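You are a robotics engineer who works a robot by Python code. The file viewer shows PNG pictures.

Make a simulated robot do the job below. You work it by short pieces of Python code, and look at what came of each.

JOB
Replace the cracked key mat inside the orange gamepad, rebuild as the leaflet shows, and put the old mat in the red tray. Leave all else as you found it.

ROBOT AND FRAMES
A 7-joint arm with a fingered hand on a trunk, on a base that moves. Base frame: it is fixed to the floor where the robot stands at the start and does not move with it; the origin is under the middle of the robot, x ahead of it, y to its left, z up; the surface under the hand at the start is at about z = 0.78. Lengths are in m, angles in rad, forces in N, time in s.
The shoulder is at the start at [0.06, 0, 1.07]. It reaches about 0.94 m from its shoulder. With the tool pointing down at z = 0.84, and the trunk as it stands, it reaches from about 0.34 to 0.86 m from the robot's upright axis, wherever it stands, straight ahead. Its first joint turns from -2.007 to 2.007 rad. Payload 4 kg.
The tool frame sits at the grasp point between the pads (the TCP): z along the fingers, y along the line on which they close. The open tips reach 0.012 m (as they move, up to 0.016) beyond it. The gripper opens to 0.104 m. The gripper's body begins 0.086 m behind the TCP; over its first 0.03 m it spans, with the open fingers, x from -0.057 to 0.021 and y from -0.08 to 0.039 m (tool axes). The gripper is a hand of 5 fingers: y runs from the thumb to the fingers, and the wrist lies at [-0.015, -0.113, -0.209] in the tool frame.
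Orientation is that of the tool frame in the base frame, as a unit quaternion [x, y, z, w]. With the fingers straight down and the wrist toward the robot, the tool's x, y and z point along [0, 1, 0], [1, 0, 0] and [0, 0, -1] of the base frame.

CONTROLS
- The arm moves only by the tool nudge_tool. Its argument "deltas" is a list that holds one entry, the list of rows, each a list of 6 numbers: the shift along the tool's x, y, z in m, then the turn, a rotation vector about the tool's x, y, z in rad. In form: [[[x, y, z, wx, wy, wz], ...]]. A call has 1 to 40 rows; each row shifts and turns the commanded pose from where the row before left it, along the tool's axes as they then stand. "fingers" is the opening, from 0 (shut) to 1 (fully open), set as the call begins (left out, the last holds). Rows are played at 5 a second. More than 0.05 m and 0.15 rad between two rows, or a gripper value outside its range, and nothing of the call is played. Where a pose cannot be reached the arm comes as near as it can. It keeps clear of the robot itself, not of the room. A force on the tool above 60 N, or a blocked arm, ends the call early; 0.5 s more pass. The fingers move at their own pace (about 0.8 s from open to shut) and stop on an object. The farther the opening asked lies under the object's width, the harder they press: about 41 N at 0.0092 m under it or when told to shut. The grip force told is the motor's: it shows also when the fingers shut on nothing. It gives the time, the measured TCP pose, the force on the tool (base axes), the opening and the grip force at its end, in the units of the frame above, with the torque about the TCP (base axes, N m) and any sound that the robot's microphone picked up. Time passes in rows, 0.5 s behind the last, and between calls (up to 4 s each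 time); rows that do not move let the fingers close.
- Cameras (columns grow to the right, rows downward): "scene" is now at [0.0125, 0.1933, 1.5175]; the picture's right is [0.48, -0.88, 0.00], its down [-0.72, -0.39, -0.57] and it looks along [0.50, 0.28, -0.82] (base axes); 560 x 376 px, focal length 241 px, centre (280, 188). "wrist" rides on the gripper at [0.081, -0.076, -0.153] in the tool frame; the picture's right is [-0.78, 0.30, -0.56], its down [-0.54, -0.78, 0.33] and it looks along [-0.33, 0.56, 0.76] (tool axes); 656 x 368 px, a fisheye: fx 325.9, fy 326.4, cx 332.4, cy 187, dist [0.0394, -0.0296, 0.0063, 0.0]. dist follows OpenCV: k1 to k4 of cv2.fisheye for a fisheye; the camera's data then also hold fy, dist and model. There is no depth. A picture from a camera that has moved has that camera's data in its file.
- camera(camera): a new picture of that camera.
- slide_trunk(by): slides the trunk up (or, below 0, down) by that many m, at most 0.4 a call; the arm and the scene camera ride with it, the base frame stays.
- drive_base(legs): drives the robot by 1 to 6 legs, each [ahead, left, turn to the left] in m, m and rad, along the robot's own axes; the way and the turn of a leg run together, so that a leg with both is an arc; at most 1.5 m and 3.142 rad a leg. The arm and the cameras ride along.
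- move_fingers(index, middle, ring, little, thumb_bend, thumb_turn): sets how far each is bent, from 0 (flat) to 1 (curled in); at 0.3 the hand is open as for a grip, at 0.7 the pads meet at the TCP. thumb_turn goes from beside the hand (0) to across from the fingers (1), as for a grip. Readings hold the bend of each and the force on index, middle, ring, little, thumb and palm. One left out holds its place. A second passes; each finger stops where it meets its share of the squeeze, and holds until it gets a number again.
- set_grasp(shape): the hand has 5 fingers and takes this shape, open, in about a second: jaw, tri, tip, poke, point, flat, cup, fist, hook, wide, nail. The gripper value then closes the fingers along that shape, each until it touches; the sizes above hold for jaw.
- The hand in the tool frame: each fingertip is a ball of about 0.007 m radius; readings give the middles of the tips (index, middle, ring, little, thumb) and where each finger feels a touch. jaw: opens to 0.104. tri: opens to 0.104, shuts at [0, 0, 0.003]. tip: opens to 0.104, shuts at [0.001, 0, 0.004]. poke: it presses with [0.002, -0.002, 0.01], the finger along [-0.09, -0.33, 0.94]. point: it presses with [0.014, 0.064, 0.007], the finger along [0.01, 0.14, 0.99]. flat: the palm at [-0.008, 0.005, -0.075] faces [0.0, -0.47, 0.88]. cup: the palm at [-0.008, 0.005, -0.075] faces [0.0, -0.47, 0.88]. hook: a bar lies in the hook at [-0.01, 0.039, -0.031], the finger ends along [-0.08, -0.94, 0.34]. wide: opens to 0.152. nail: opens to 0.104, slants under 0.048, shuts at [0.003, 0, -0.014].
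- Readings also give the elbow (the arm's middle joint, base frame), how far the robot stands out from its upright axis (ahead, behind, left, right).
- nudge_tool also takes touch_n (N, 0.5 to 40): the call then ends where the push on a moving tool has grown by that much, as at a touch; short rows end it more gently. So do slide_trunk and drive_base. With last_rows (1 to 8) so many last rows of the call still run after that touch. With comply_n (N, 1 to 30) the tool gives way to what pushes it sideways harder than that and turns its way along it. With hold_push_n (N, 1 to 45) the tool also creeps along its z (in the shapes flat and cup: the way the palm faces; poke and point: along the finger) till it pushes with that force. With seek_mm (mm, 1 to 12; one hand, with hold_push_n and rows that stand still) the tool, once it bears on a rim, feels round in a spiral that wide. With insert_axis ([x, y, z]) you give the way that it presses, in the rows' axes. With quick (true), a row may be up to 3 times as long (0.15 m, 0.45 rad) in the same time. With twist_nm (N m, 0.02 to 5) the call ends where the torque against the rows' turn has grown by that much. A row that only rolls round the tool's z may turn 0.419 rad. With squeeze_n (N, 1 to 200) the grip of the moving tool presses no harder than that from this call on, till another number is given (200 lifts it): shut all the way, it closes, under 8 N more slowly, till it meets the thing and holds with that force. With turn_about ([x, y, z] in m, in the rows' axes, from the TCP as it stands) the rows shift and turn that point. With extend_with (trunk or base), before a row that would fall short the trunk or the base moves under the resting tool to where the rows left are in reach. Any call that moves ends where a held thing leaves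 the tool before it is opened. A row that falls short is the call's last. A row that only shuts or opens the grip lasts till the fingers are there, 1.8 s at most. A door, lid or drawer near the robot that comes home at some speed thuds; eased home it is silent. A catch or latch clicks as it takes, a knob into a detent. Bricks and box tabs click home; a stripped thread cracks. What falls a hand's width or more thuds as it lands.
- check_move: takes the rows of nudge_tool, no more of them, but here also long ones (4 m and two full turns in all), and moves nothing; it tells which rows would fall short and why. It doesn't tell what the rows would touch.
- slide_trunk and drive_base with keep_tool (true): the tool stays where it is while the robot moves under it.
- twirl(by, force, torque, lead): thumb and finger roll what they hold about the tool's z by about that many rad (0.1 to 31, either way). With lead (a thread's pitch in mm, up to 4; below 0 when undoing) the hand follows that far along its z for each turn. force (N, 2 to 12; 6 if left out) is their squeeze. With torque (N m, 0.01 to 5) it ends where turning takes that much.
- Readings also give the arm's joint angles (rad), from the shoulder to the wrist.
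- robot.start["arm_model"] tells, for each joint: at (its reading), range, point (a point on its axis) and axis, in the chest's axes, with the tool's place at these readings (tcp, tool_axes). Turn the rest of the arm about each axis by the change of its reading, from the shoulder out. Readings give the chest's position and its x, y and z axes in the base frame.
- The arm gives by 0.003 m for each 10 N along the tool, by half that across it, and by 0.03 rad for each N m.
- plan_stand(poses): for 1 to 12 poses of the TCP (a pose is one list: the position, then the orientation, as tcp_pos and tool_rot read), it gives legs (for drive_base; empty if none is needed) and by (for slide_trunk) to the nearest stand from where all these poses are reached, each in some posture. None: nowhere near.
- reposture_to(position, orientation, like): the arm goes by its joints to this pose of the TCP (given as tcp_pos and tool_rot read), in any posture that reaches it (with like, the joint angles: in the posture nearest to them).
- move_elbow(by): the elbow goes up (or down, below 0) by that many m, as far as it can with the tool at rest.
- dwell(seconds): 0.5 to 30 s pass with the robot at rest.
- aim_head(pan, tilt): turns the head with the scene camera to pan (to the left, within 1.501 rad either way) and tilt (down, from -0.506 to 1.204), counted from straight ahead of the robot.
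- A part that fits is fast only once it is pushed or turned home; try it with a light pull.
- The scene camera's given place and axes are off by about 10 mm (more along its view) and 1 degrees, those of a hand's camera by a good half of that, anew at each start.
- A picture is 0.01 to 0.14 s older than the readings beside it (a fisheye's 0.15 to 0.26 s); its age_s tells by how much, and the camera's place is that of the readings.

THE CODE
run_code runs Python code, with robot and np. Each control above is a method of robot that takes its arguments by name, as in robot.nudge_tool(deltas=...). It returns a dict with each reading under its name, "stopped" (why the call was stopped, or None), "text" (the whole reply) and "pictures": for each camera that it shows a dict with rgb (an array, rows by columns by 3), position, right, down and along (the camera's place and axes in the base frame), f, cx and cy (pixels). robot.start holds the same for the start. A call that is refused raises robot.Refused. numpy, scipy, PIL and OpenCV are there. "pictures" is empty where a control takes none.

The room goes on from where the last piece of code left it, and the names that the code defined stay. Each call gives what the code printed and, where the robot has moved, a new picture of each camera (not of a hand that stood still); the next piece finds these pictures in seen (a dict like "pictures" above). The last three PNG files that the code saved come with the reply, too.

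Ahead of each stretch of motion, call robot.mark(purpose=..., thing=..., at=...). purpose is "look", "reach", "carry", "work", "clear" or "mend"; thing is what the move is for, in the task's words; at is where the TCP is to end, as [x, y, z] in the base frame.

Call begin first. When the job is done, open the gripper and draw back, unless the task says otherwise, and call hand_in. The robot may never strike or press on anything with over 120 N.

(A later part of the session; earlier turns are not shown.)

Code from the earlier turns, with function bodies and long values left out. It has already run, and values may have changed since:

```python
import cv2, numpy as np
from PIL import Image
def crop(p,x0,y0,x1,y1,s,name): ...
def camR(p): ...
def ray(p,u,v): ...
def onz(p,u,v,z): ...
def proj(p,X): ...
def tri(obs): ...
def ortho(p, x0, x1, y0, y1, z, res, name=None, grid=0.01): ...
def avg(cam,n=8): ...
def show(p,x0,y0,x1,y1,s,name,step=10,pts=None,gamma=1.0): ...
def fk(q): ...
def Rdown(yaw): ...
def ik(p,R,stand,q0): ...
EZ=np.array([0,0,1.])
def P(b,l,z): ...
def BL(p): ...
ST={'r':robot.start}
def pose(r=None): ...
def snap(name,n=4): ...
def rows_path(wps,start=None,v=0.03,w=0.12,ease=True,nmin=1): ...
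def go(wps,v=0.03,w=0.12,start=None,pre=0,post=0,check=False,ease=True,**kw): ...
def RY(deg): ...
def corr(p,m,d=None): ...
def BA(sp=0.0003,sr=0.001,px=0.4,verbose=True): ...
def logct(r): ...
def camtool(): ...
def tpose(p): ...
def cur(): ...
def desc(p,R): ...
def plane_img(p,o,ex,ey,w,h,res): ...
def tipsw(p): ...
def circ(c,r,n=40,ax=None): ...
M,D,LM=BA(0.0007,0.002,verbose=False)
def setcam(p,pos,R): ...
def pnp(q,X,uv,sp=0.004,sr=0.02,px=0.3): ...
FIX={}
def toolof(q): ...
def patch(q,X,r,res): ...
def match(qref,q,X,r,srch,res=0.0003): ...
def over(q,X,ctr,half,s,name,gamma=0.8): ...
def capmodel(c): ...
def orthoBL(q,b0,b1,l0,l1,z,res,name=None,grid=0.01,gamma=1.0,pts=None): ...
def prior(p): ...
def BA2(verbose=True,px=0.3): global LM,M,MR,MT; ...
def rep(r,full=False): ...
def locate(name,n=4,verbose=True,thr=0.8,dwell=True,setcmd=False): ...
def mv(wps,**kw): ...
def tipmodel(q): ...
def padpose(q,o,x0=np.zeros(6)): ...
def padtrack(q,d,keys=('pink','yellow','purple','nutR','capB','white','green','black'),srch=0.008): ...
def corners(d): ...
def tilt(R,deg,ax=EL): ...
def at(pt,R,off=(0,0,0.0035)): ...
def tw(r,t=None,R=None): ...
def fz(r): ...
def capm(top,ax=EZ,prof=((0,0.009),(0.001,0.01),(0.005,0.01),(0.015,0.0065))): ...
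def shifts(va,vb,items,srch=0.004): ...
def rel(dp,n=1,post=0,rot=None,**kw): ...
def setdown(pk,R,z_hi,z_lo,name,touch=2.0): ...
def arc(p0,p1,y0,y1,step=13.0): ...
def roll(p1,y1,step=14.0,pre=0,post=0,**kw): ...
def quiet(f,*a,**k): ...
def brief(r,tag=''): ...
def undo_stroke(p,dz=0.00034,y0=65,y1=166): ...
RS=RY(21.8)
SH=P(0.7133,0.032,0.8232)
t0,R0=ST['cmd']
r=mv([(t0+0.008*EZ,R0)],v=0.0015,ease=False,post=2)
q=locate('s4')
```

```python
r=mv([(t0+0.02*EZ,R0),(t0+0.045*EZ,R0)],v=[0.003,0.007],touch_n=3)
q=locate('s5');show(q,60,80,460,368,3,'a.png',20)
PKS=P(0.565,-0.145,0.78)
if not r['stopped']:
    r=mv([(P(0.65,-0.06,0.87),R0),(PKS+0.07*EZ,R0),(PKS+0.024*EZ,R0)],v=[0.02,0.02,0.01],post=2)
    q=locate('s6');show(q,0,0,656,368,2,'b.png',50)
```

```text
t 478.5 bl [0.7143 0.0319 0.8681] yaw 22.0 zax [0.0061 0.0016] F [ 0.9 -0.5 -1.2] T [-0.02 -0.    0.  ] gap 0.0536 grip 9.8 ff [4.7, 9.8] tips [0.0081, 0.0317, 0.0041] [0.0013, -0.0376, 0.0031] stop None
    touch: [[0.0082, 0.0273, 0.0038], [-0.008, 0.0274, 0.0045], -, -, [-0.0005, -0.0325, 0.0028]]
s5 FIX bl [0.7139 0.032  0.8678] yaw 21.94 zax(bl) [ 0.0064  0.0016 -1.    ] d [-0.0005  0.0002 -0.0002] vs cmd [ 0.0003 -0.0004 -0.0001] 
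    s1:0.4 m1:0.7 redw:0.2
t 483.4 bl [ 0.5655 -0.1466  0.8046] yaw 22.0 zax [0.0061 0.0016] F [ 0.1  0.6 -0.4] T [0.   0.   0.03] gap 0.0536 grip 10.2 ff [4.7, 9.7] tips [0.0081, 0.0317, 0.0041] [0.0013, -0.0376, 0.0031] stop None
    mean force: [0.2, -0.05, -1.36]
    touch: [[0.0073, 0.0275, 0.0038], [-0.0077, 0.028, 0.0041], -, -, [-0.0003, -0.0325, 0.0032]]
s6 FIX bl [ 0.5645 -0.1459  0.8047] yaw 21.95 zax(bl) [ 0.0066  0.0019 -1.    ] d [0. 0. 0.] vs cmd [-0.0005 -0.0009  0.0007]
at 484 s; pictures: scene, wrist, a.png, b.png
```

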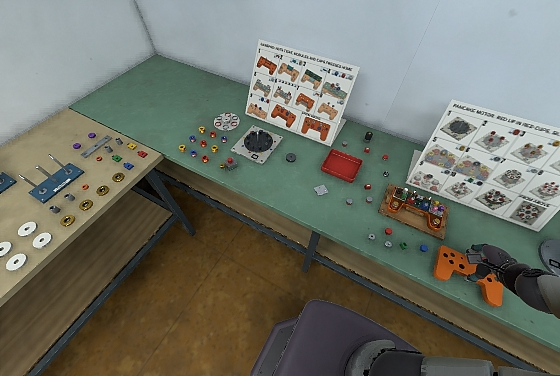

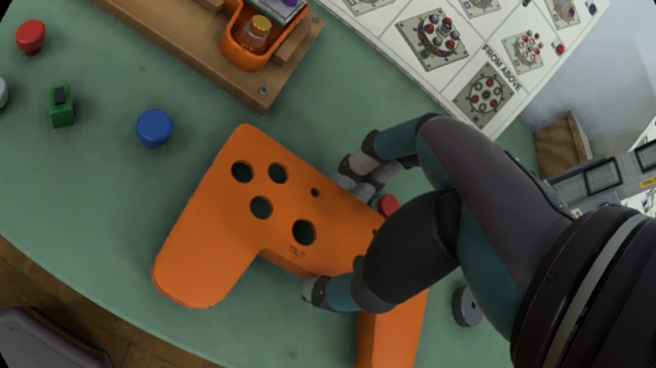

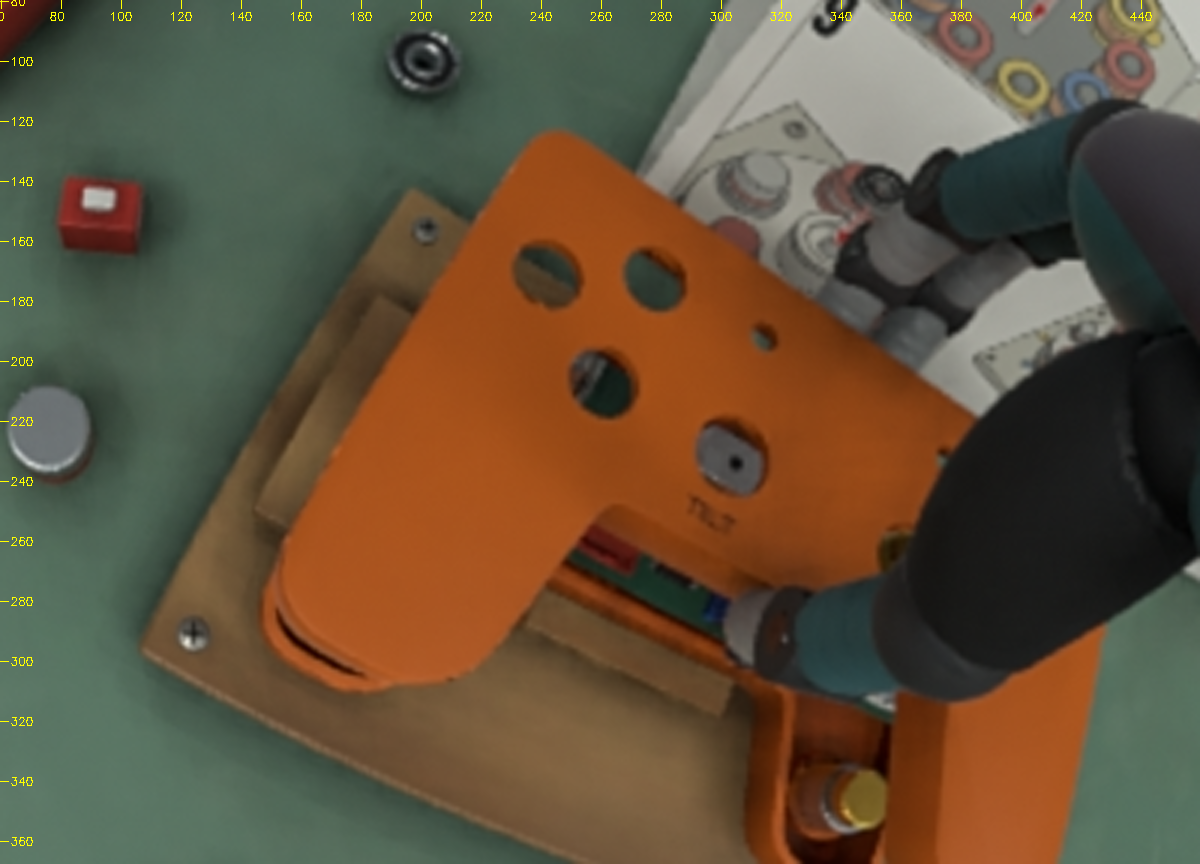

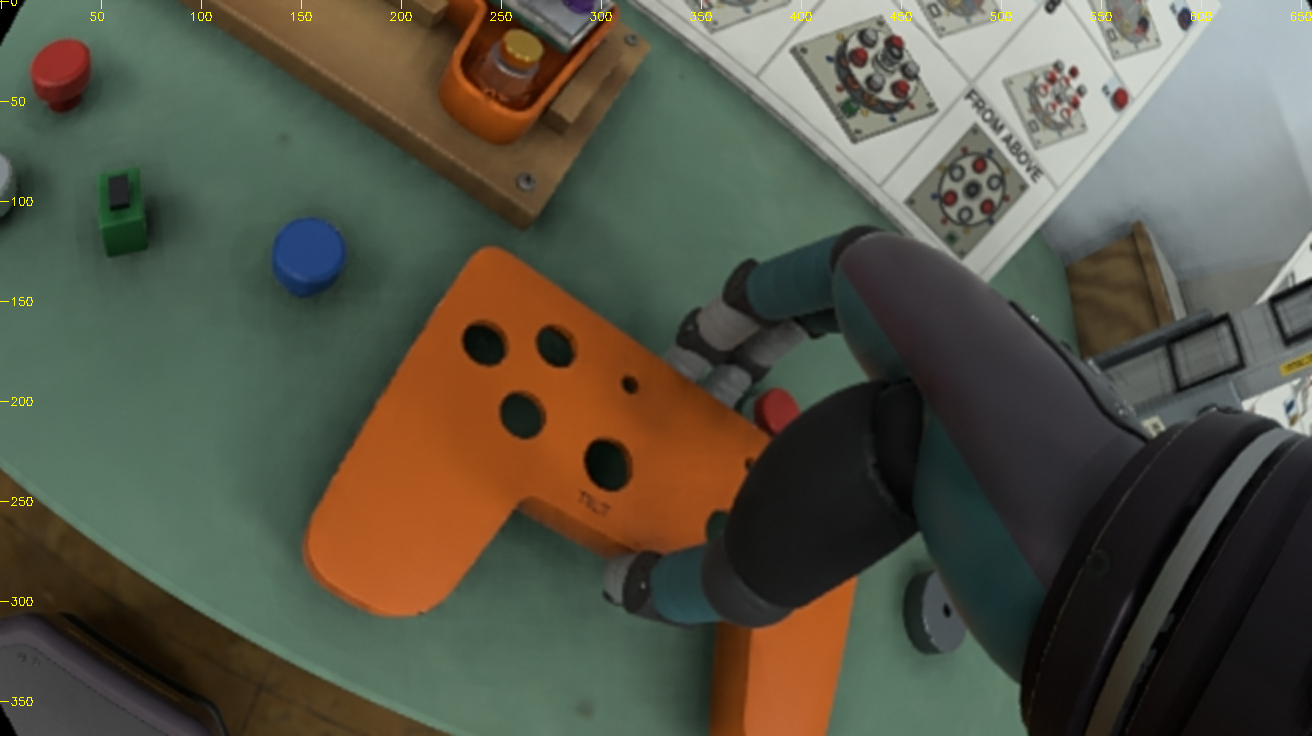

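```python
q=setdown(PKS,R0,0,0.788,'s7');SHP=ST['cmd']
t0,R0=ST['cmd']
S6=avg('scene',8);show(S6,370,170,460,250,12,'a.png',10)
```

```text
t 486.1 bl [ 0.564  -0.1482  0.7948] yaw 22.0 zax [0.0061 0.0016] F [0.5 0.7 0.1] T [-0.01  0.01  0.03] gap 0.0536 grip 10.1 ff [4.6, 9.8] tips [0.0081, 0.0317, 0.0041] [0.0013, -0.0376, 0.0031] stop stopped in row 9: the force on the tool changed by as much as was asked; the commanded pose now lies on the row's line, as far along as the tool got
    touch: [[0.0084, 0.0272, 0.0041], [-0.0081, 0.0283, 0.0042], -, -, [-0.0002, -0.0321, 0.0035]]
    stopped in row 9: the force on the tool changed by as much as was asked; the commanded pose now lies on the row's line, as far along as the tool got
s7 FIX bl [ 0.5653 -0.1448  0.7953] yaw 21.96 zax(bl) [ 0.0057  0.0028 -1.    ] d [0.0007 0.0024 0.0006] vs cmd [0.0003 0.0002 0.0073] 
    spot2:0.1
F [ 0.1694  0.1459 -0.13  ] ff [4.7, 5.2, 0.0, 0.0, 9.9, 0.0]
at 487 s; pictures: scene, wrist, a.png
```

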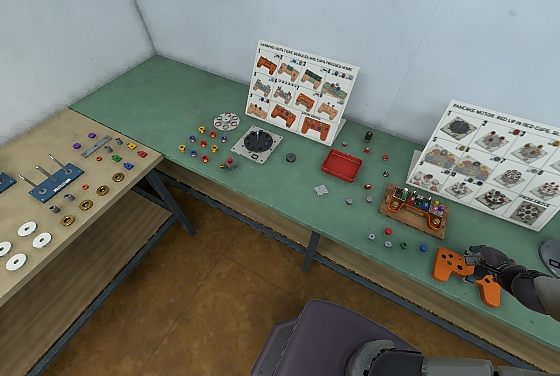

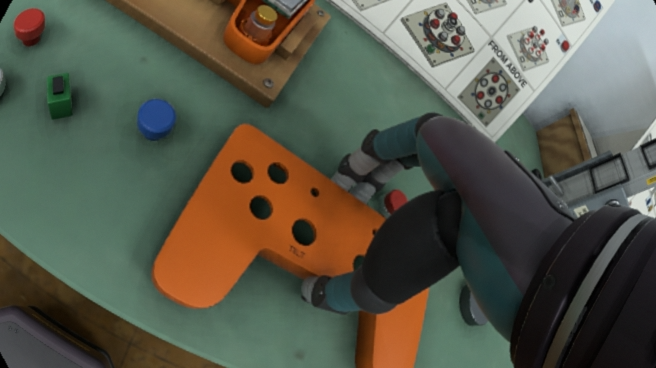

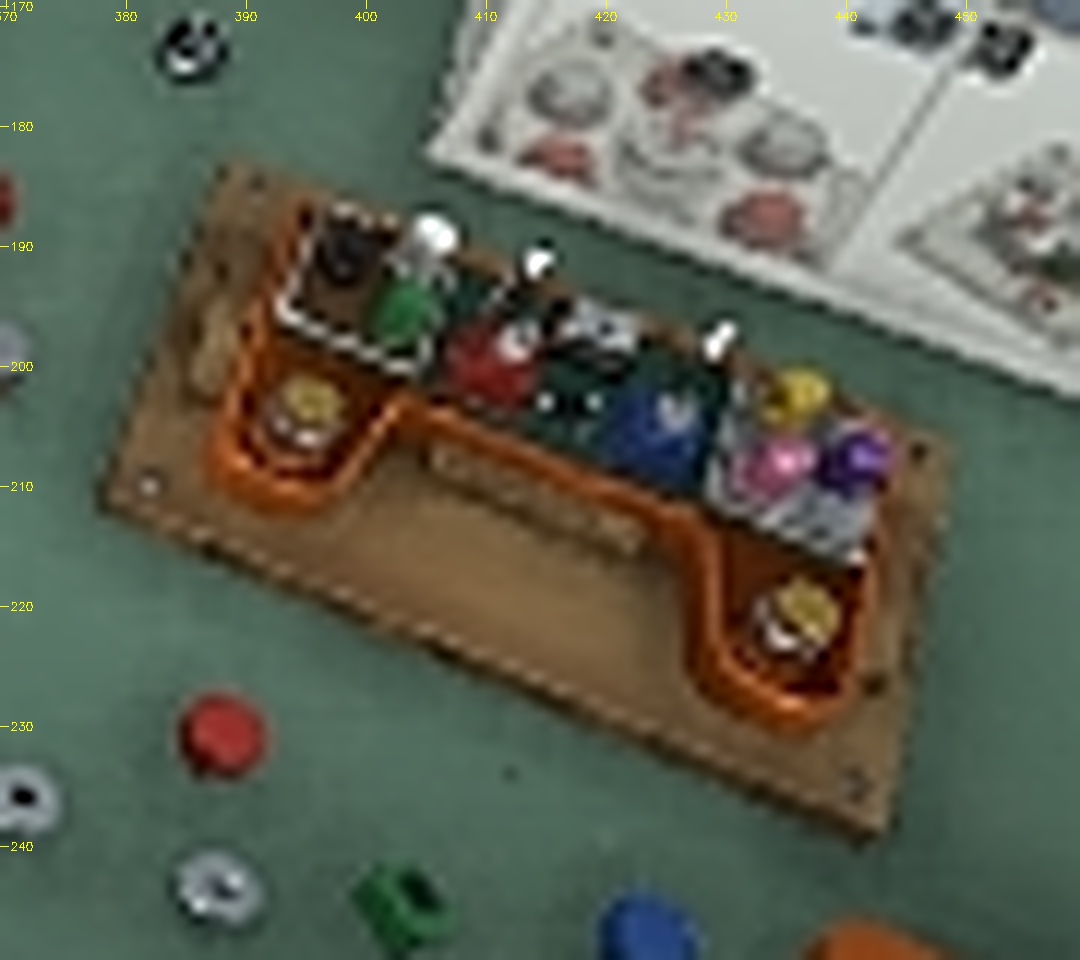

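```python
robot.mark(purpose='clear',thing='top shell',at=(t0+0.04*EZ).tolist())
r=mv([(t0+0.04*EZ,R0)],v=0.014,fingers=0.68,pre=3)
robot.mark(purpose='reach',thing='buttons on the cracked key mat',at=P(0.70,0.08,0.83).tolist())
r=mv([(P(0.63,-0.10,0.875),RY(45))],v=0.03)
r=rep(robot.set_grasp(shape='tip'))
r=mv([(P(0.735,0.0,0.872),RY(75))],v=0.03,fingers=0.2)
q=locate('i1',n=8,setcmd=True)
show(q,130,90,400,368,4.5,'a.png',10)
orthoBL(q,0.675,0.745,-0.055,0.115,0.812,0.000125,'b.png',0.005,gamma=0.7)
```

```text
t 489.3 bl [ 0.5642 -0.1479  0.8348] yaw 22.0 zax [0.0061 0.0016] F [-0.5  0.6 -0.4] T [ 0.   -0.02 -0.02] gap 0.0726 grip 0.0 ff [0.0, 0.1] tips [0.0094, 0.0424, 0.0038] [-0.0006, -0.0435, 0.0026] stop None
t 491.0 bl [ 0.6299 -0.1026  0.8733] yaw 44.7 zax [-0.0028  0.    ] F [ 0.1 -0.4  0.1] T [-0.04  0.01 -0.02] gap 0.0726 grip 0.0 ff [0.0, 0.0] tips [0.0094, 0.0424, 0.0038] [-0.0006, -0.0435, 0.0026] stop None
t 491.9 bl [ 0.6297 -0.1028  0.8733] yaw 44.6 zax [-0.0042  0.0014] F [-1.2  0.1 -1.2] T [ 0.04  0.01 -0.02] gap 0.0916 grip 0.0 ff [0.1, 0.0] tips [0.0012, 0.0583, 0.0021] [0.0001, -0.0593, 0.0012] stop None
t 494.1 bl [ 0.735  -0.0023  0.8706] yaw 74.5 zax [-0.0106  0.0016] F [-0.9  0.2 -1. ] T [0. 0. 0.] gap 0.0188 grip 0.0 ff [0.0, 0.0] tips [0.0009, 0.0174, 0.0037] [-0.0005, -0.0183, 0.0029] stop None
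i1 FIX bl [ 0.7341 -0.0013  0.8706] yaw 74.44 zax(bl) [-0.0094  0.0028 -1.    ] d [-0.0008  0.0008  0.0003] vs cmd [-0.0009 -0.0013 -0.0014] 
    s1:0.2 spot1:0.1 spot2:0.1 m1:0.3 m2:0.2 redw:0.2 gchip:0.1
at 495 s; pictures: scene, wrist, a.png, b.png
```

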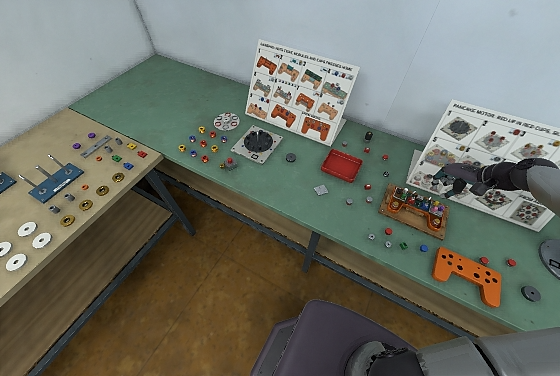

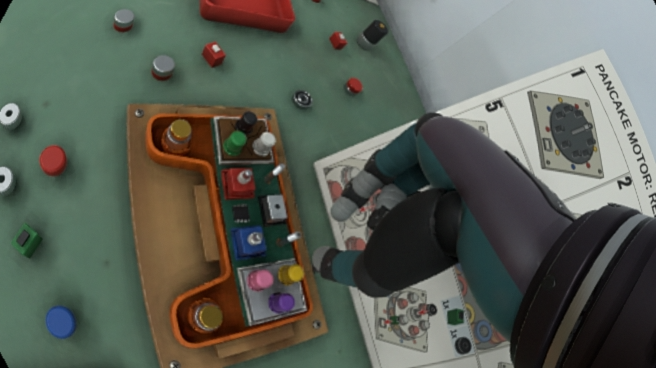

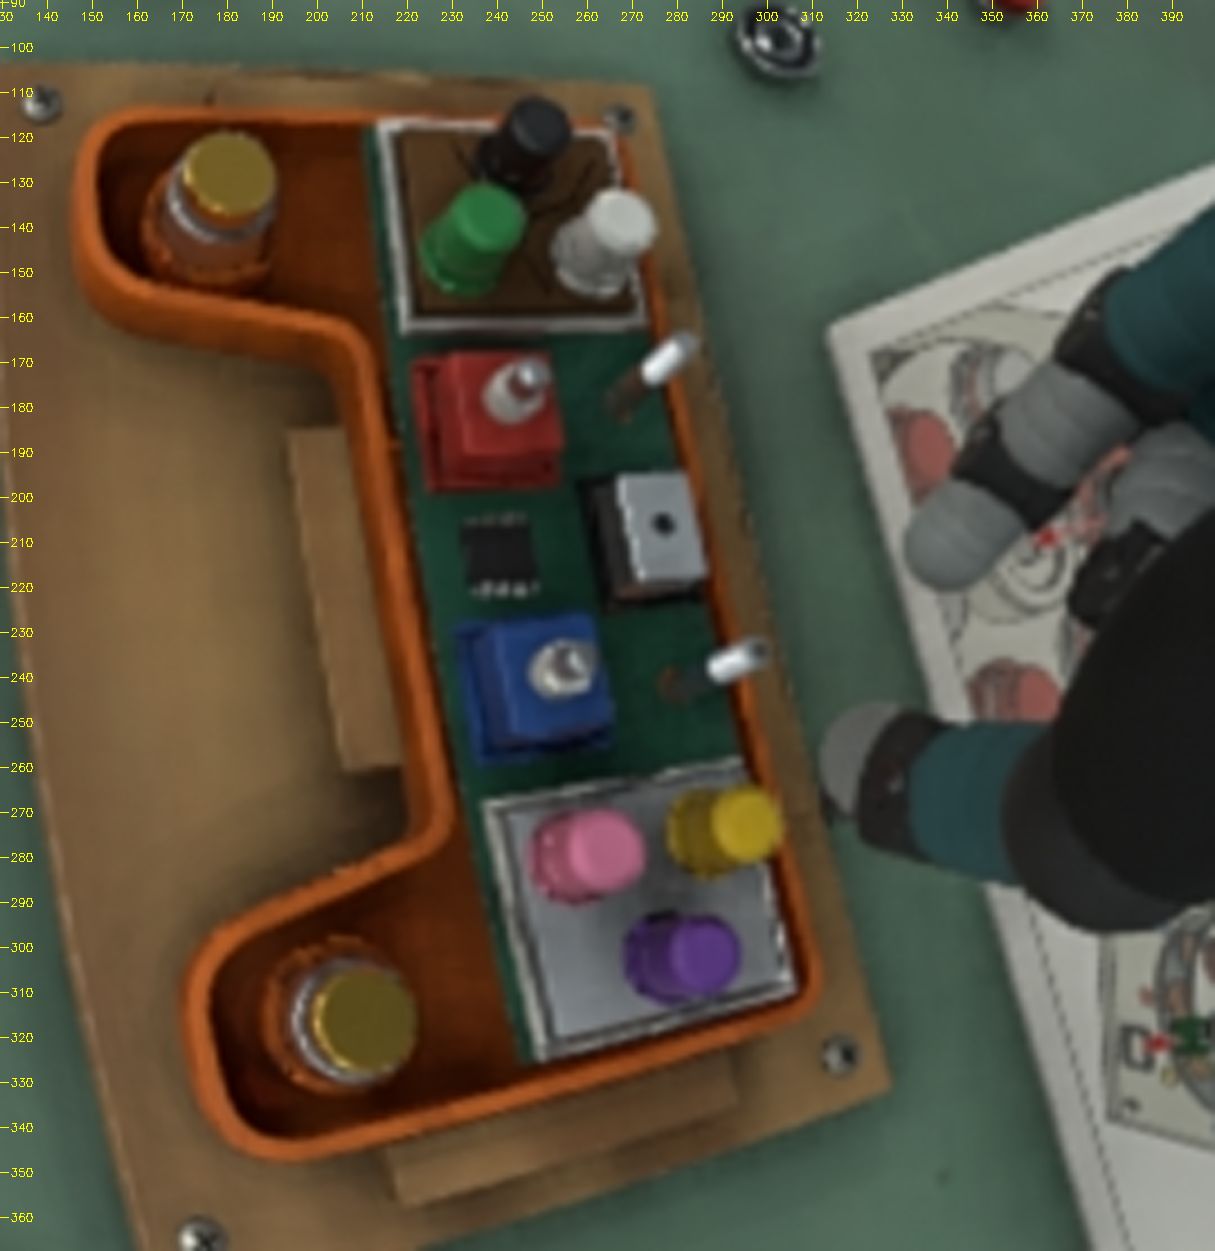

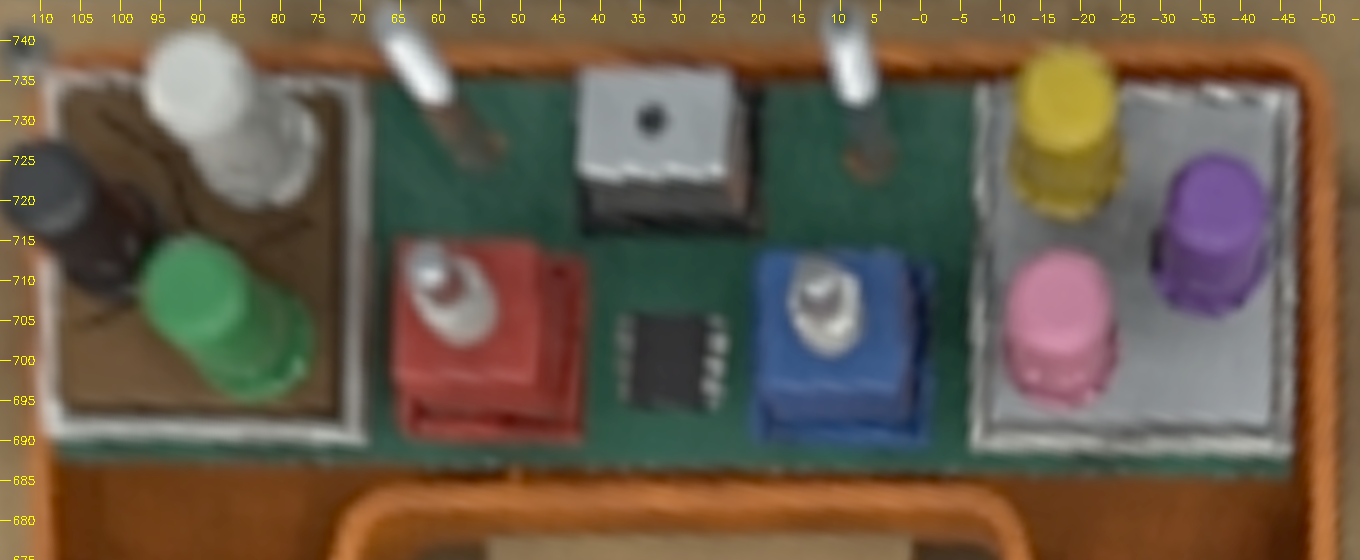

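```python
r=mv([(P(0.722,0.07,0.868),RY(45)),(P(0.7125,0.099,0.856),RS)],v=[0.025,0.015],fingers=0.18);print(r['joint angles'])
q=locate('i2',n=8,setcmd=True)
show(q,230,170,400,340,7,'a.png',10,gamma=0.7)
show(FIX['i1'],205,100,305,205,11,'b.png',5,gamma=0.7)
```

```text
t 497.4 bl [0.713  0.0997 0.8561] yaw 21.9 zax [ 0.005  -0.0039] F [ 0.8 -0.2  0.2] T [ 0.02 -0.01 -0.01] gap 0.0174 grip 0.0 ff [0.0, 0.0] tips [-0.0003, 0.0166, 0.0036] [-0.0004, -0.0166, 0.003] stop None
[-0.178, 0.686, -0.12, 1.785, 0.072, 0.024, 0.049]
i2 FIX bl [0.7126 0.0992 0.8561] yaw 22.00 zax(bl) [ 0.0066 -0.0023 -1.    ] d [-0.0008  0.0007 -0.0003] vs cmd [0.0001 0.0002 0.0001] 
    s1:0.2 m1:0.4 m2:0.0 redw:0.3
at 498 s; pictures: scene, wrist, a.png, b.png
```

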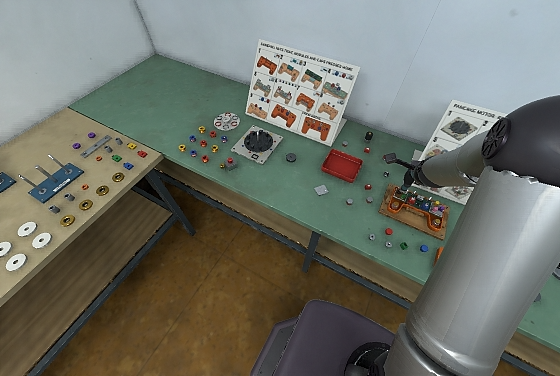

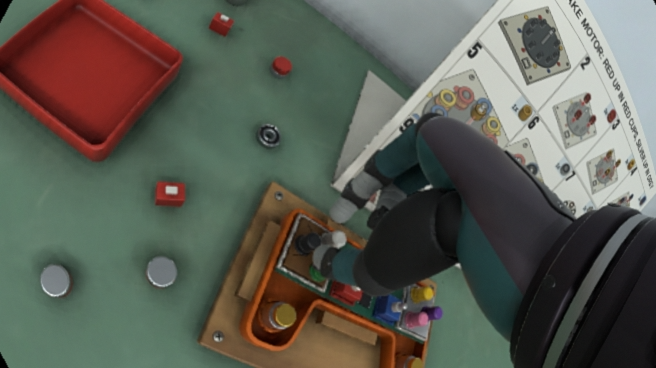

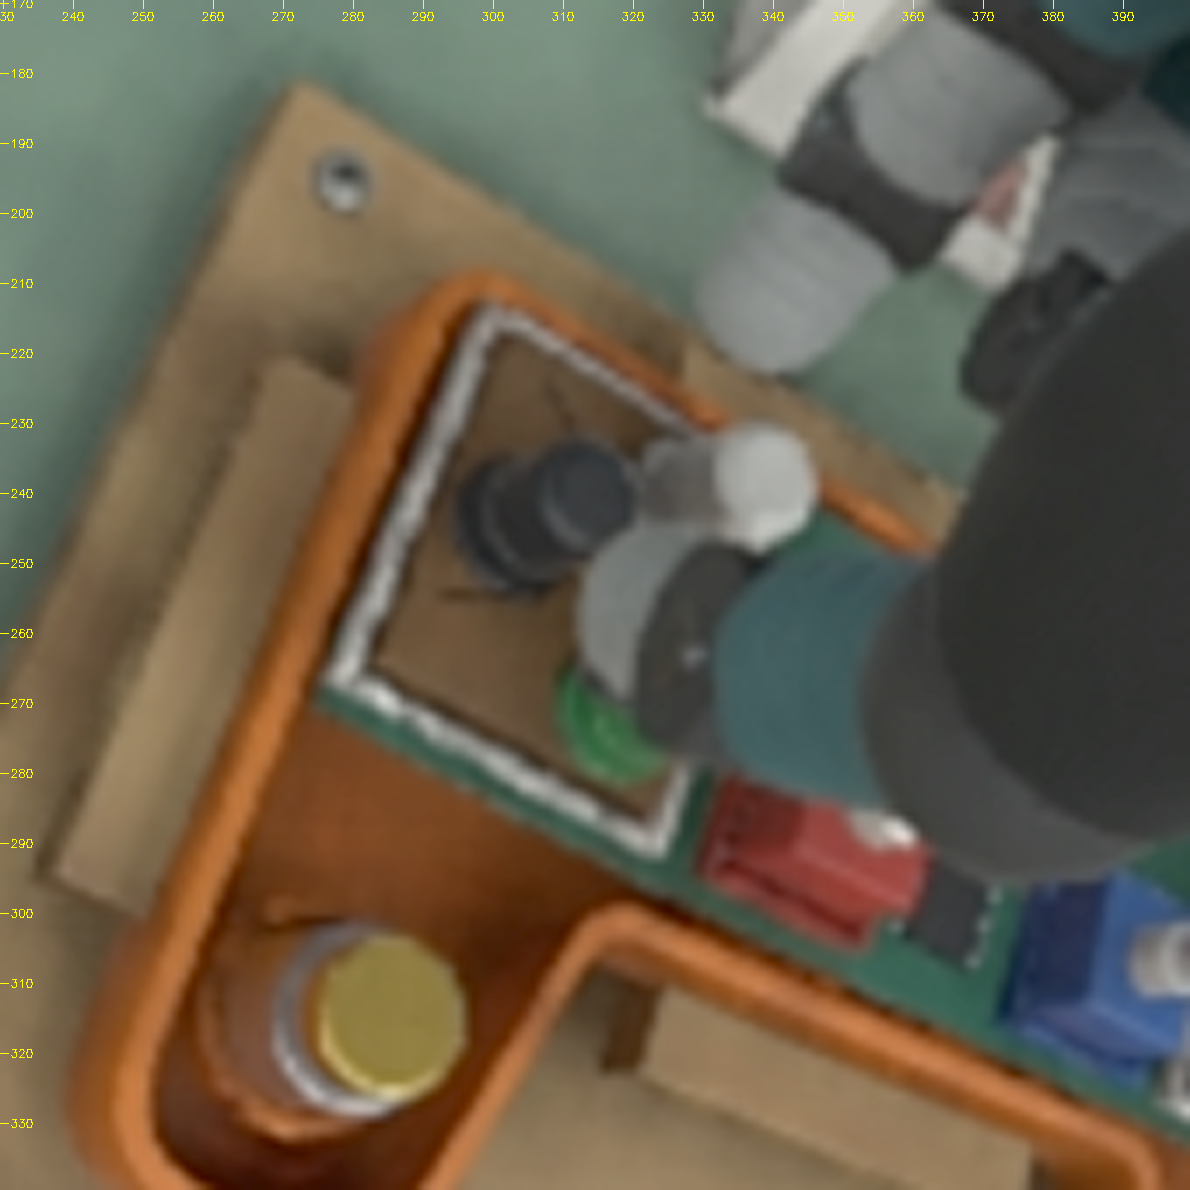

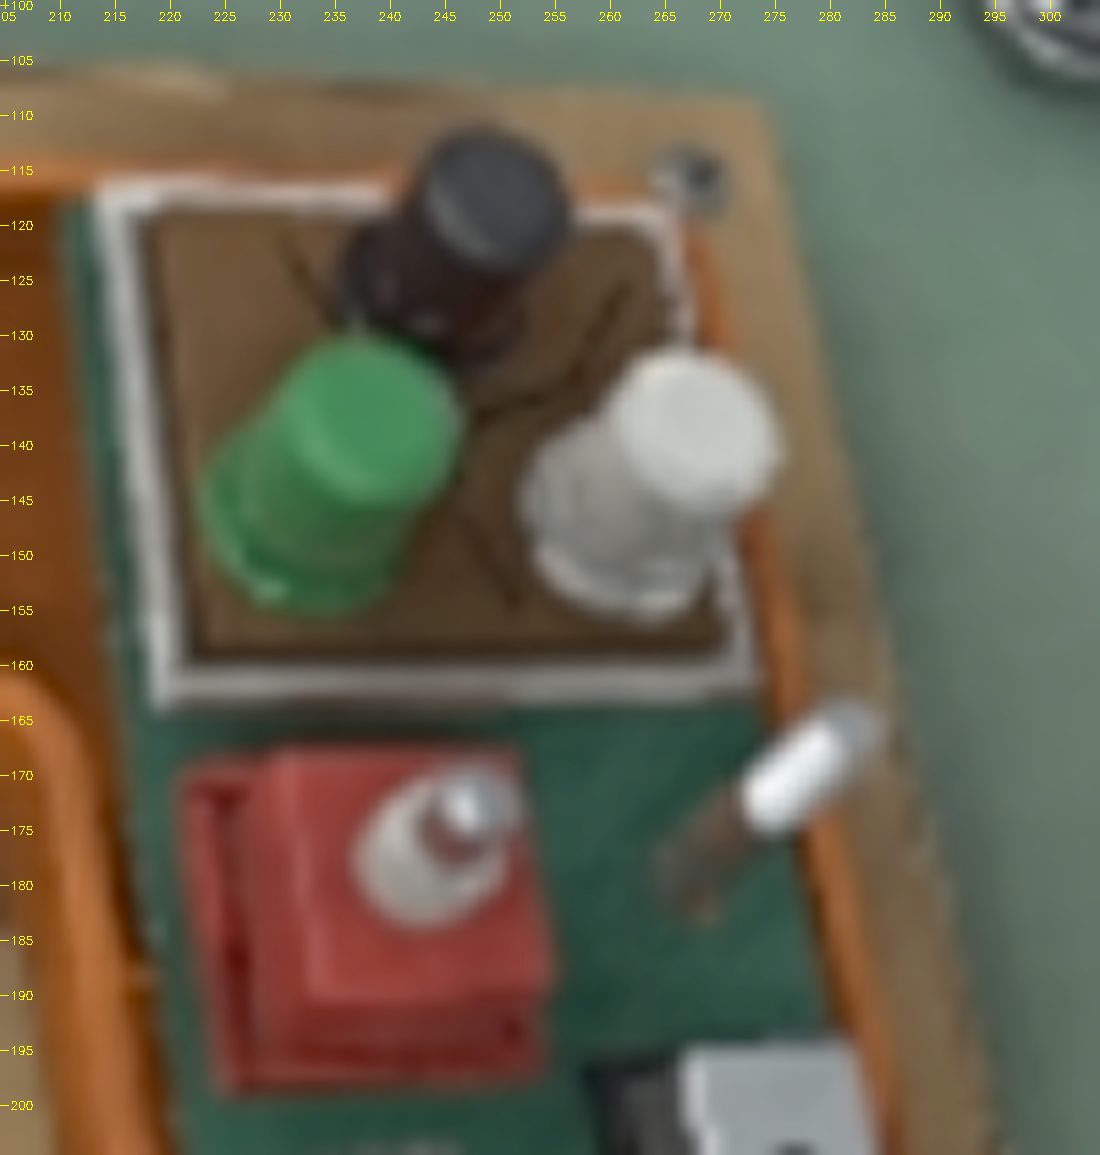

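```python
A,B=FIX['i1'],FIX['i2']
for n,a,b in [('black',(249.8,117.5),(313.6,239.7)),('white',(267.8,138.6),(339,238.5)),('frFL',(215,117.3),(278.8,265.3)),('frBL',(264.5,119),(300,214.8)),('frFR',(219.7,161.7),(323,290)),('crack1',(230.2,121),(292.5,254.5)),('crack2',(261.6,125.6),(307.8,224.3)),('matFL',(218.5,119.5),(282.5,263.5)),('motor',(181,128.5),(285.3,314.8)),('s3',(267.3,116),(278.8,195.3))]:
    X,e=tri([(A,*a),(B,*b)]);print(n,BL(X),e)
print('green',BL(onz(A,238.2,137.3,0.8297)))
c0=(LM['mc1']+LM['mc2']+LM['mc3']+LM['mc4'])/4;print(BL(c0))
ims=[orthoBL(FIX[v],0.58,0.65,0.30,0.37,0.7835,0.000125,None,0.005,gamma=0.9) for v in ('drive','v3','n10','r12')]
Image.fromarray(np.vstack([np.hstack(ims[:2]),np.hstack(ims[2:])])).save('a.png')
for v in ('drive','v3','n10','r12'):
    dd=c0-FIX[v]['position'];print(v,BL(dd)[:2]/-dd[2])
```

```text
black [0.7138 0.0994 0.8289] [array([ 0.47, -0.09]), array([-0.27,  0.46])]
white [0.7248 0.0814 0.8294] [array([ 0.04, -0.01]), array([-0.02,  0.04])]
frFL [0.6925 0.109  0.8113] [array([ 0.46, -0.06]), array([-0.26,  0.47])]
frBL [0.7345 0.1086 0.8122] [array([-0.33,  0.07]), array([ 0.2 , -0.32])]
frFR [0.6912 0.0711 0.8117] [array([ 0.58, -0.09]), array([-0.28,  0.53])]
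crack1 [0.7031 0.104  0.8148] [array([ 0.15, -0.02]), array([-0.09,  0.16])]
crack2 [0.7298 0.1011 0.8142] [array([-0.04,  0.01]), array([ 0.02, -0.04])]
matFL [0.695  0.1071 0.8114] [array([ 0.31, -0.04]), array([-0.17,  0.31])]
motor [0.6627 0.095  0.8179] [array([-0.01,  0.  ]), array([ 0.  , -0.01])]
s3 [0.7496 0.124  0.7926] [array([ 0.29, -0.06]), array([-0.19,  0.3 ])]
green [0.7011 0.082  0.8297]
[0.614  0.3371 0.7839]
drive [0.3655 0.2019]
v3 [0.268  0.9492]
n10 [1.0313 2.1142]
r12 [0.3915 1.8086]
at 498 s; pictures: a.png
```

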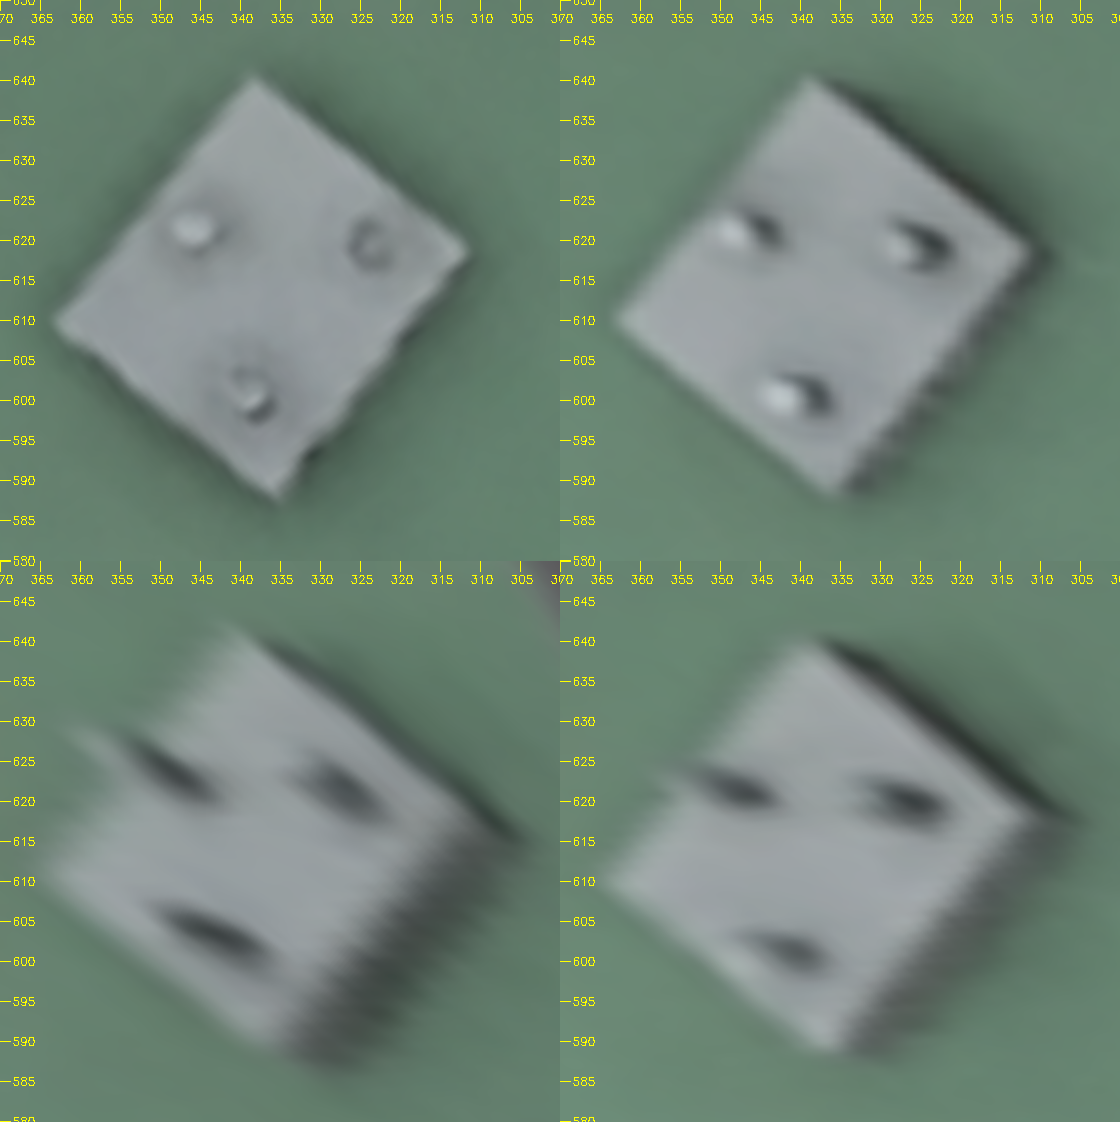

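```python
BK=P(0.7136,0.0995,0.8292)
robot.mark(purpose='reach',thing='black button',at=BK.tolist())
RS=RY(22.7)
r=mv([(BK+0.01*EZ,RS),(BK,RS)],v=[0.008,0.004],touch_n=2.5)
q=locate('k1')
def btn(top,ax=EZ): return [circ(top,0.0055,24,ax),circ(top-0.012*ax,0.0058,24,ax),circ(top-0.0145*ax,0.0072,24,ax)]
over(q,btn(P(0.7138,0.0994,0.829))+tipmodel(q),BK,45,12,'a.png',gamma=0.6)
```

```text
t 499.8 bl [0.7153 0.0998 0.8298] yaw 23.0 zax [-0.0011  0.0017] F [0.9 0.1 0.1] T [-0.01  0.01  0.01] gap 0.0174 grip 0.0 ff [0.0, 0.0] tips [-0.0003, 0.0166, 0.0036] [-0.0004, -0.0166, 0.003] stop None
k1 FIX bl [0.7138 0.0996 0.8291] yaw 22.93 zax(bl) [-0.0018  0.0011 -1.    ] d [-0.0006 -0.0001 -0.0005] vs cmd [ 0.0002  0.0001 -0.0001] 
    s1:0.2 m1:0.7 m2:0.0 redw:0.4
at 500 s; pictures: scene, wrist, a.png
```

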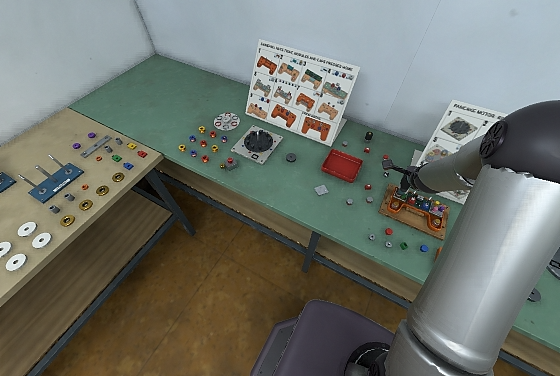

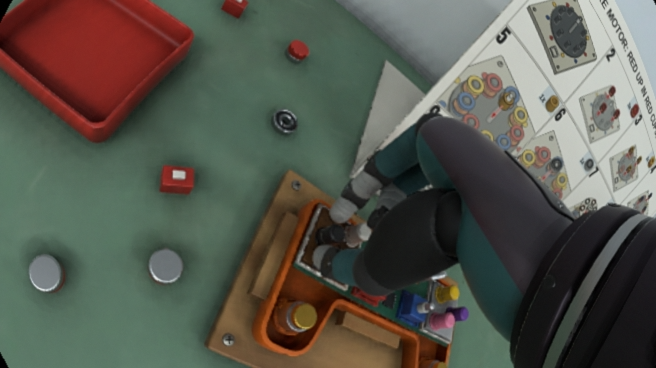

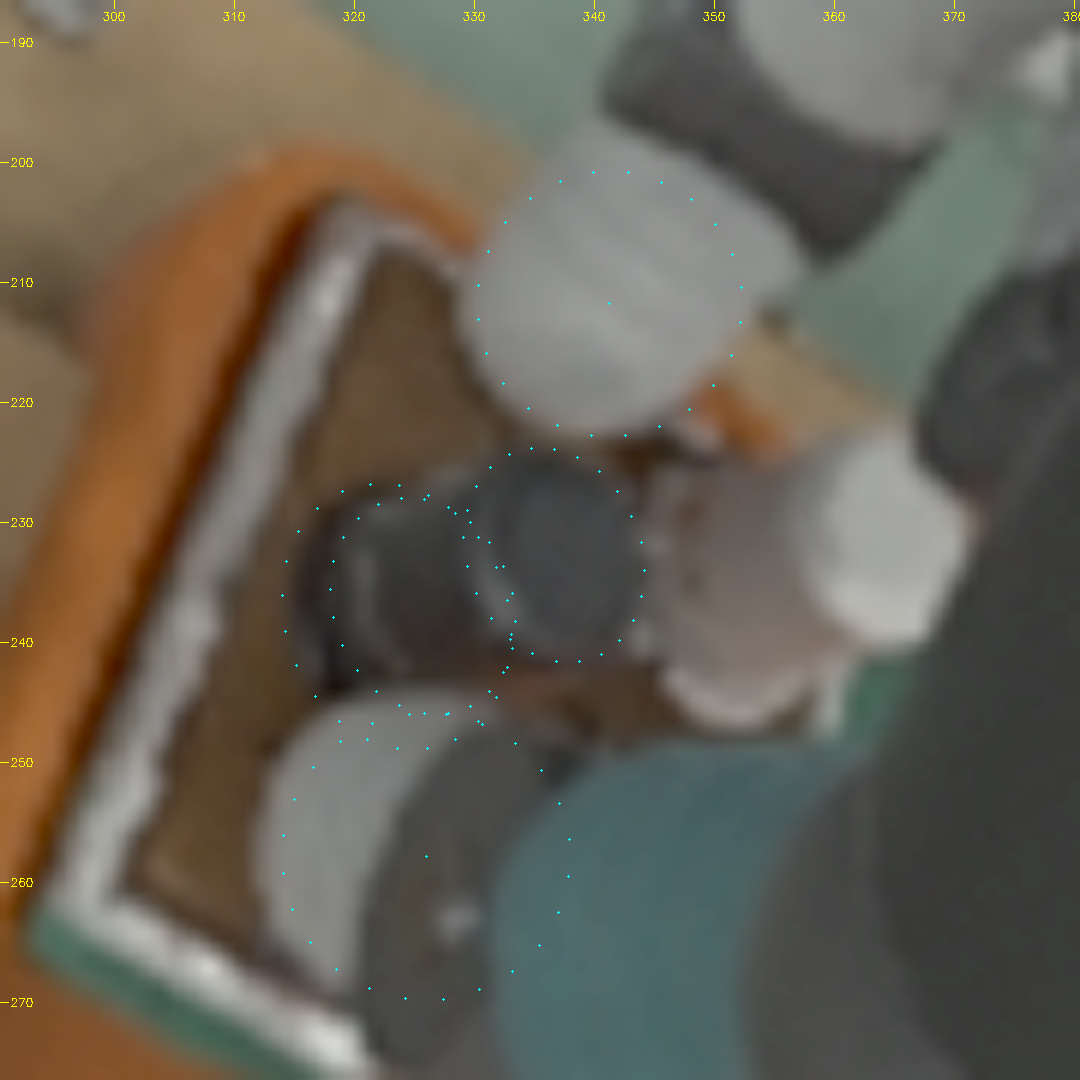

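```python
PKK=P(0.59,0.135,0.78)
robot.mark(purpose='carry',thing='black button',at=(PKK+0.015*EZ).tolist())
r=mv([(BK,RS)],fingers=0.0,squeeze_n=5,post=6)
q=locate('k2');im1=over(q,None,BK,40,8,None,gamma=0.6)
r=mv([(BK+0.008*EZ,RS),(BK+0.026*EZ,RS)],v=[0.002,0.006],touch_n=2.5)
q=locate('k3');im2=over(q,None,BK+0.02*EZ,40,8,None,gamma=0.6)
Image.fromarray(np.hstack([im1,im2])).save('a.png')
```

```text
t 502.3 bl [0.7153 0.0999 0.8299] yaw 23.0 zax [-0.0011  0.0017] F [ 0.2 -0.3  0.9] T [-0.02 -0.   -0.03] gap 0.0048 grip 5.3 ff [6.1, 6.0] tips [0.0015, 0.0113, 0.0039] [-0.0003, -0.0102, 0.0027] stop None
    mean force: [0.07, -0.12, 0.04]
    touch: [[-0.0005, 0.0067, 0.004], -, -, -, [0.0, -0.0054, 0.004]]
k2 FIX bl [0.7139 0.0996 0.8292] yaw 22.93 zax(bl) [-0.0017  0.001  -1.    ] d [-0.0005 -0.0001 -0.0005] vs cmd [ 0.0003  0.0001 -0.    ] 
    s1:0.2 m1:0.7 m2:0.0 redw:0.4
t 505.1 bl [0.7162 0.0989 0.8544] yaw 23.0 zax [-0.0011  0.0017] F [-1.6  0.4 -0.2] T [ 0.03 -0.03  0.  ] gap 0.0049 grip 4.9 ff [6.1, 6.2] tips [0.0015, 0.0113, 0.0039] [0.0009, -0.0113, 0.0032] stop None
    touch: [[-0.0003, 0.0063, 0.0047], -, -, -, [0.0004, -0.0058, 0.0041]]
k3 FIX bl [0.7141 0.0997 0.8546] yaw 22.94 zax(bl) [-0.0009  0.0012 -1.    ] d [-0.0013  0.0006 -0.0004] vs cmd [ 0.0005  0.0002 -0.0006] 
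    s1:0.2 m1:0.6 m2:0.0 redw:0.4
at 506 s; pictures: scene, wrist, a.png
```

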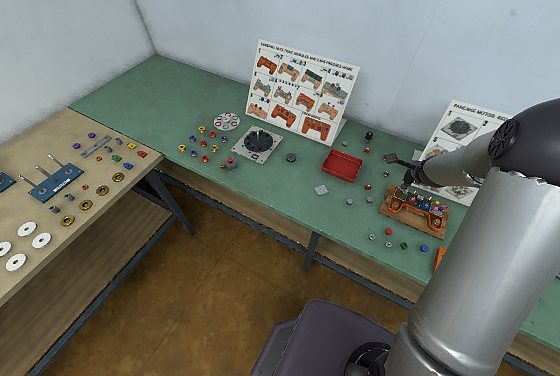

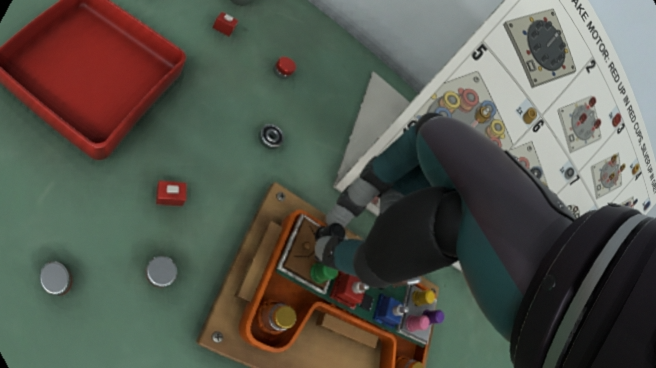

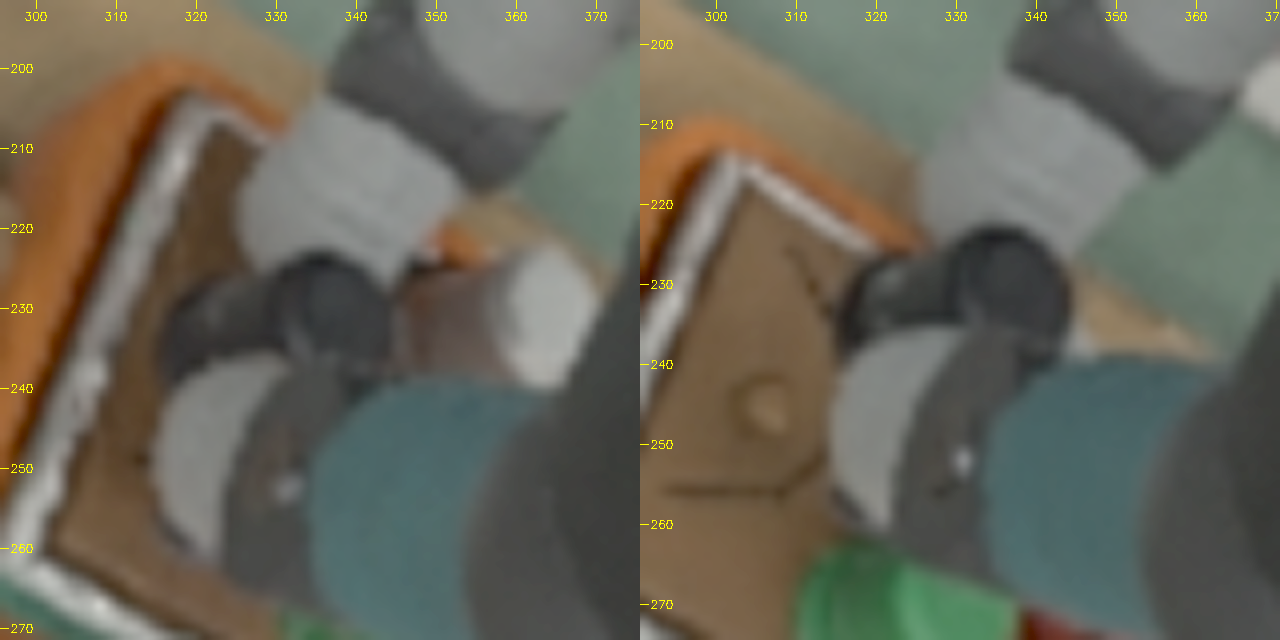

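```python
r=mv([(P(0.63,0.13,0.85),RS),(PKK+0.04*EZ,RS),(PKK+0.020*EZ,RS)],v=[0.025,0.02,0.008],post=2)
q=setdown(PKK,RS,0,0.792,'k4',touch=1.6);KB=ST['cmd'];im1=over(q,None,KB[0],40,8,None,gamma=0.6)
t0,R0=ST['cmd']
robot.mark(purpose='clear',thing='black button',at=(t0+0.03*EZ).tolist())
r=mv([(t0+0.03*EZ,R0)],v=0.01,fingers=0.18,pre=3)
RW=RY(66);WH=P(0.7248,0.0814,0.8295)
robot.mark(purpose='reach',thing='white button',at=WH.tolist())
r=mv([(P(0.64,0.115,0.858),RY(45)),(WH+P(-0.01,0.003,0.028),RW),(WH+0.016*EZ,RW)],v=[0.025,0.025,0.008])
q=locate('w1',setcmd=True)
im2=over(q,btn(P(0.7248,0.0814,0.8294))+tipmodel(q),WH,40,8,None,gamma=0.6)
Image.fromarray(np.hstack([im1,im2])).save('a.png')
show(q,0,100,400,368,3,'b.png',20)
```

```text
t 508.6 bl [0.591  0.1339 0.8005] yaw 23.0 zax [-0.0011  0.0017] F [-0.3  0.5  0.4] T [-0.01 -0.02  0.03] gap 0.0049 grip 5.1 ff [6.0, 6.0] tips [0.0015, 0.0113, 0.0039] [0.0009, -0.0113, 0.0032] stop None
    mean force: [-0.03, 0.35, -0.04]
    touch: [[-0.0005, 0.0064, 0.0049], -, -, -, [-0.0001, -0.0053, 0.0044]]
t 510.4 bl [0.5903 0.1355 0.7949] yaw 23.0 zax [-0.0011  0.0017] F [ 0.5 -0.6  0.9] T [-0.02 -0.01  0.01] gap 0.0052 grip 5.2 ff [6.5, 6.4] tips [0.0015, 0.0113, 0.0039] [0.0009, -0.0113, 0.0032] stop stopped in row 6: the force on the tool changed by as much as was asked; the commanded pose now lies on the row's line, as far along as the tool got
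    touch: [[0.0, 0.0059, 0.0046], -, -, -, [0.0, -0.0059, 0.0037]]
    stopped in row 6: the force on the tool changed by as much as was asked; the commanded pose now lies on the row's line, as far along as the tool got
k4 FIX bl [0.5903 0.1347 0.7945] yaw 22.91 zax(bl) [-0.0021  0.0013 -1.    ] d [-0.     -0.0008 -0.0005] vs cmd [ 0.0003 -0.0003  0.0025] 
    spot1:0.3 m1:0.2 m2:0.4 redw:0.1 gchip:0.4 mc1:0.3 mc3:0.1 mc4:0.5
F [0.1924 0.0713 0.02  ] ff [6.4, 0.0, 0.1, 0.0, 6.3, 0.0]
t 513.5 bl [0.592  0.1334 0.8251] yaw 23.0 zax [-0.0011  0.0017] F [-0.1 -0.2 -0.4] T [-0.03  0.02 -0.02] gap 0.0163 grip 0.2 ff [0.1, 0.1] tips [-0.0002, 0.0175, 0.0042] [-0.0007, -0.018, 0.0032] stop None
t 516.2 bl [0.7256 0.0803 0.8461] yaw 66.0 zax [-0.0021  0.0039] F [-0.3 -0.5  0.2] T [0.01 0.01 0.03] gap 0.0163 grip 0.1 ff [0.0, 0.0] tips [-0.0002, 0.0175, 0.0042] [-0.0007, -0.018, 0.0032] stop None
w1 FIX bl [0.7247 0.0804 0.8456] yaw 66.03 zax(bl) [-0.0014  0.0024 -1.    ] d [-0.0006 -0.     -0.    ] vs cmd [-0.0001 -0.001   0.0001] 
    s1:0.5 spot1:0.1 m1:0.7 m2:0.5 redw:0.1 bear:0.3 mc3:0.4
at 517 s; pictures: scene, wrist, a.png, b.png
```

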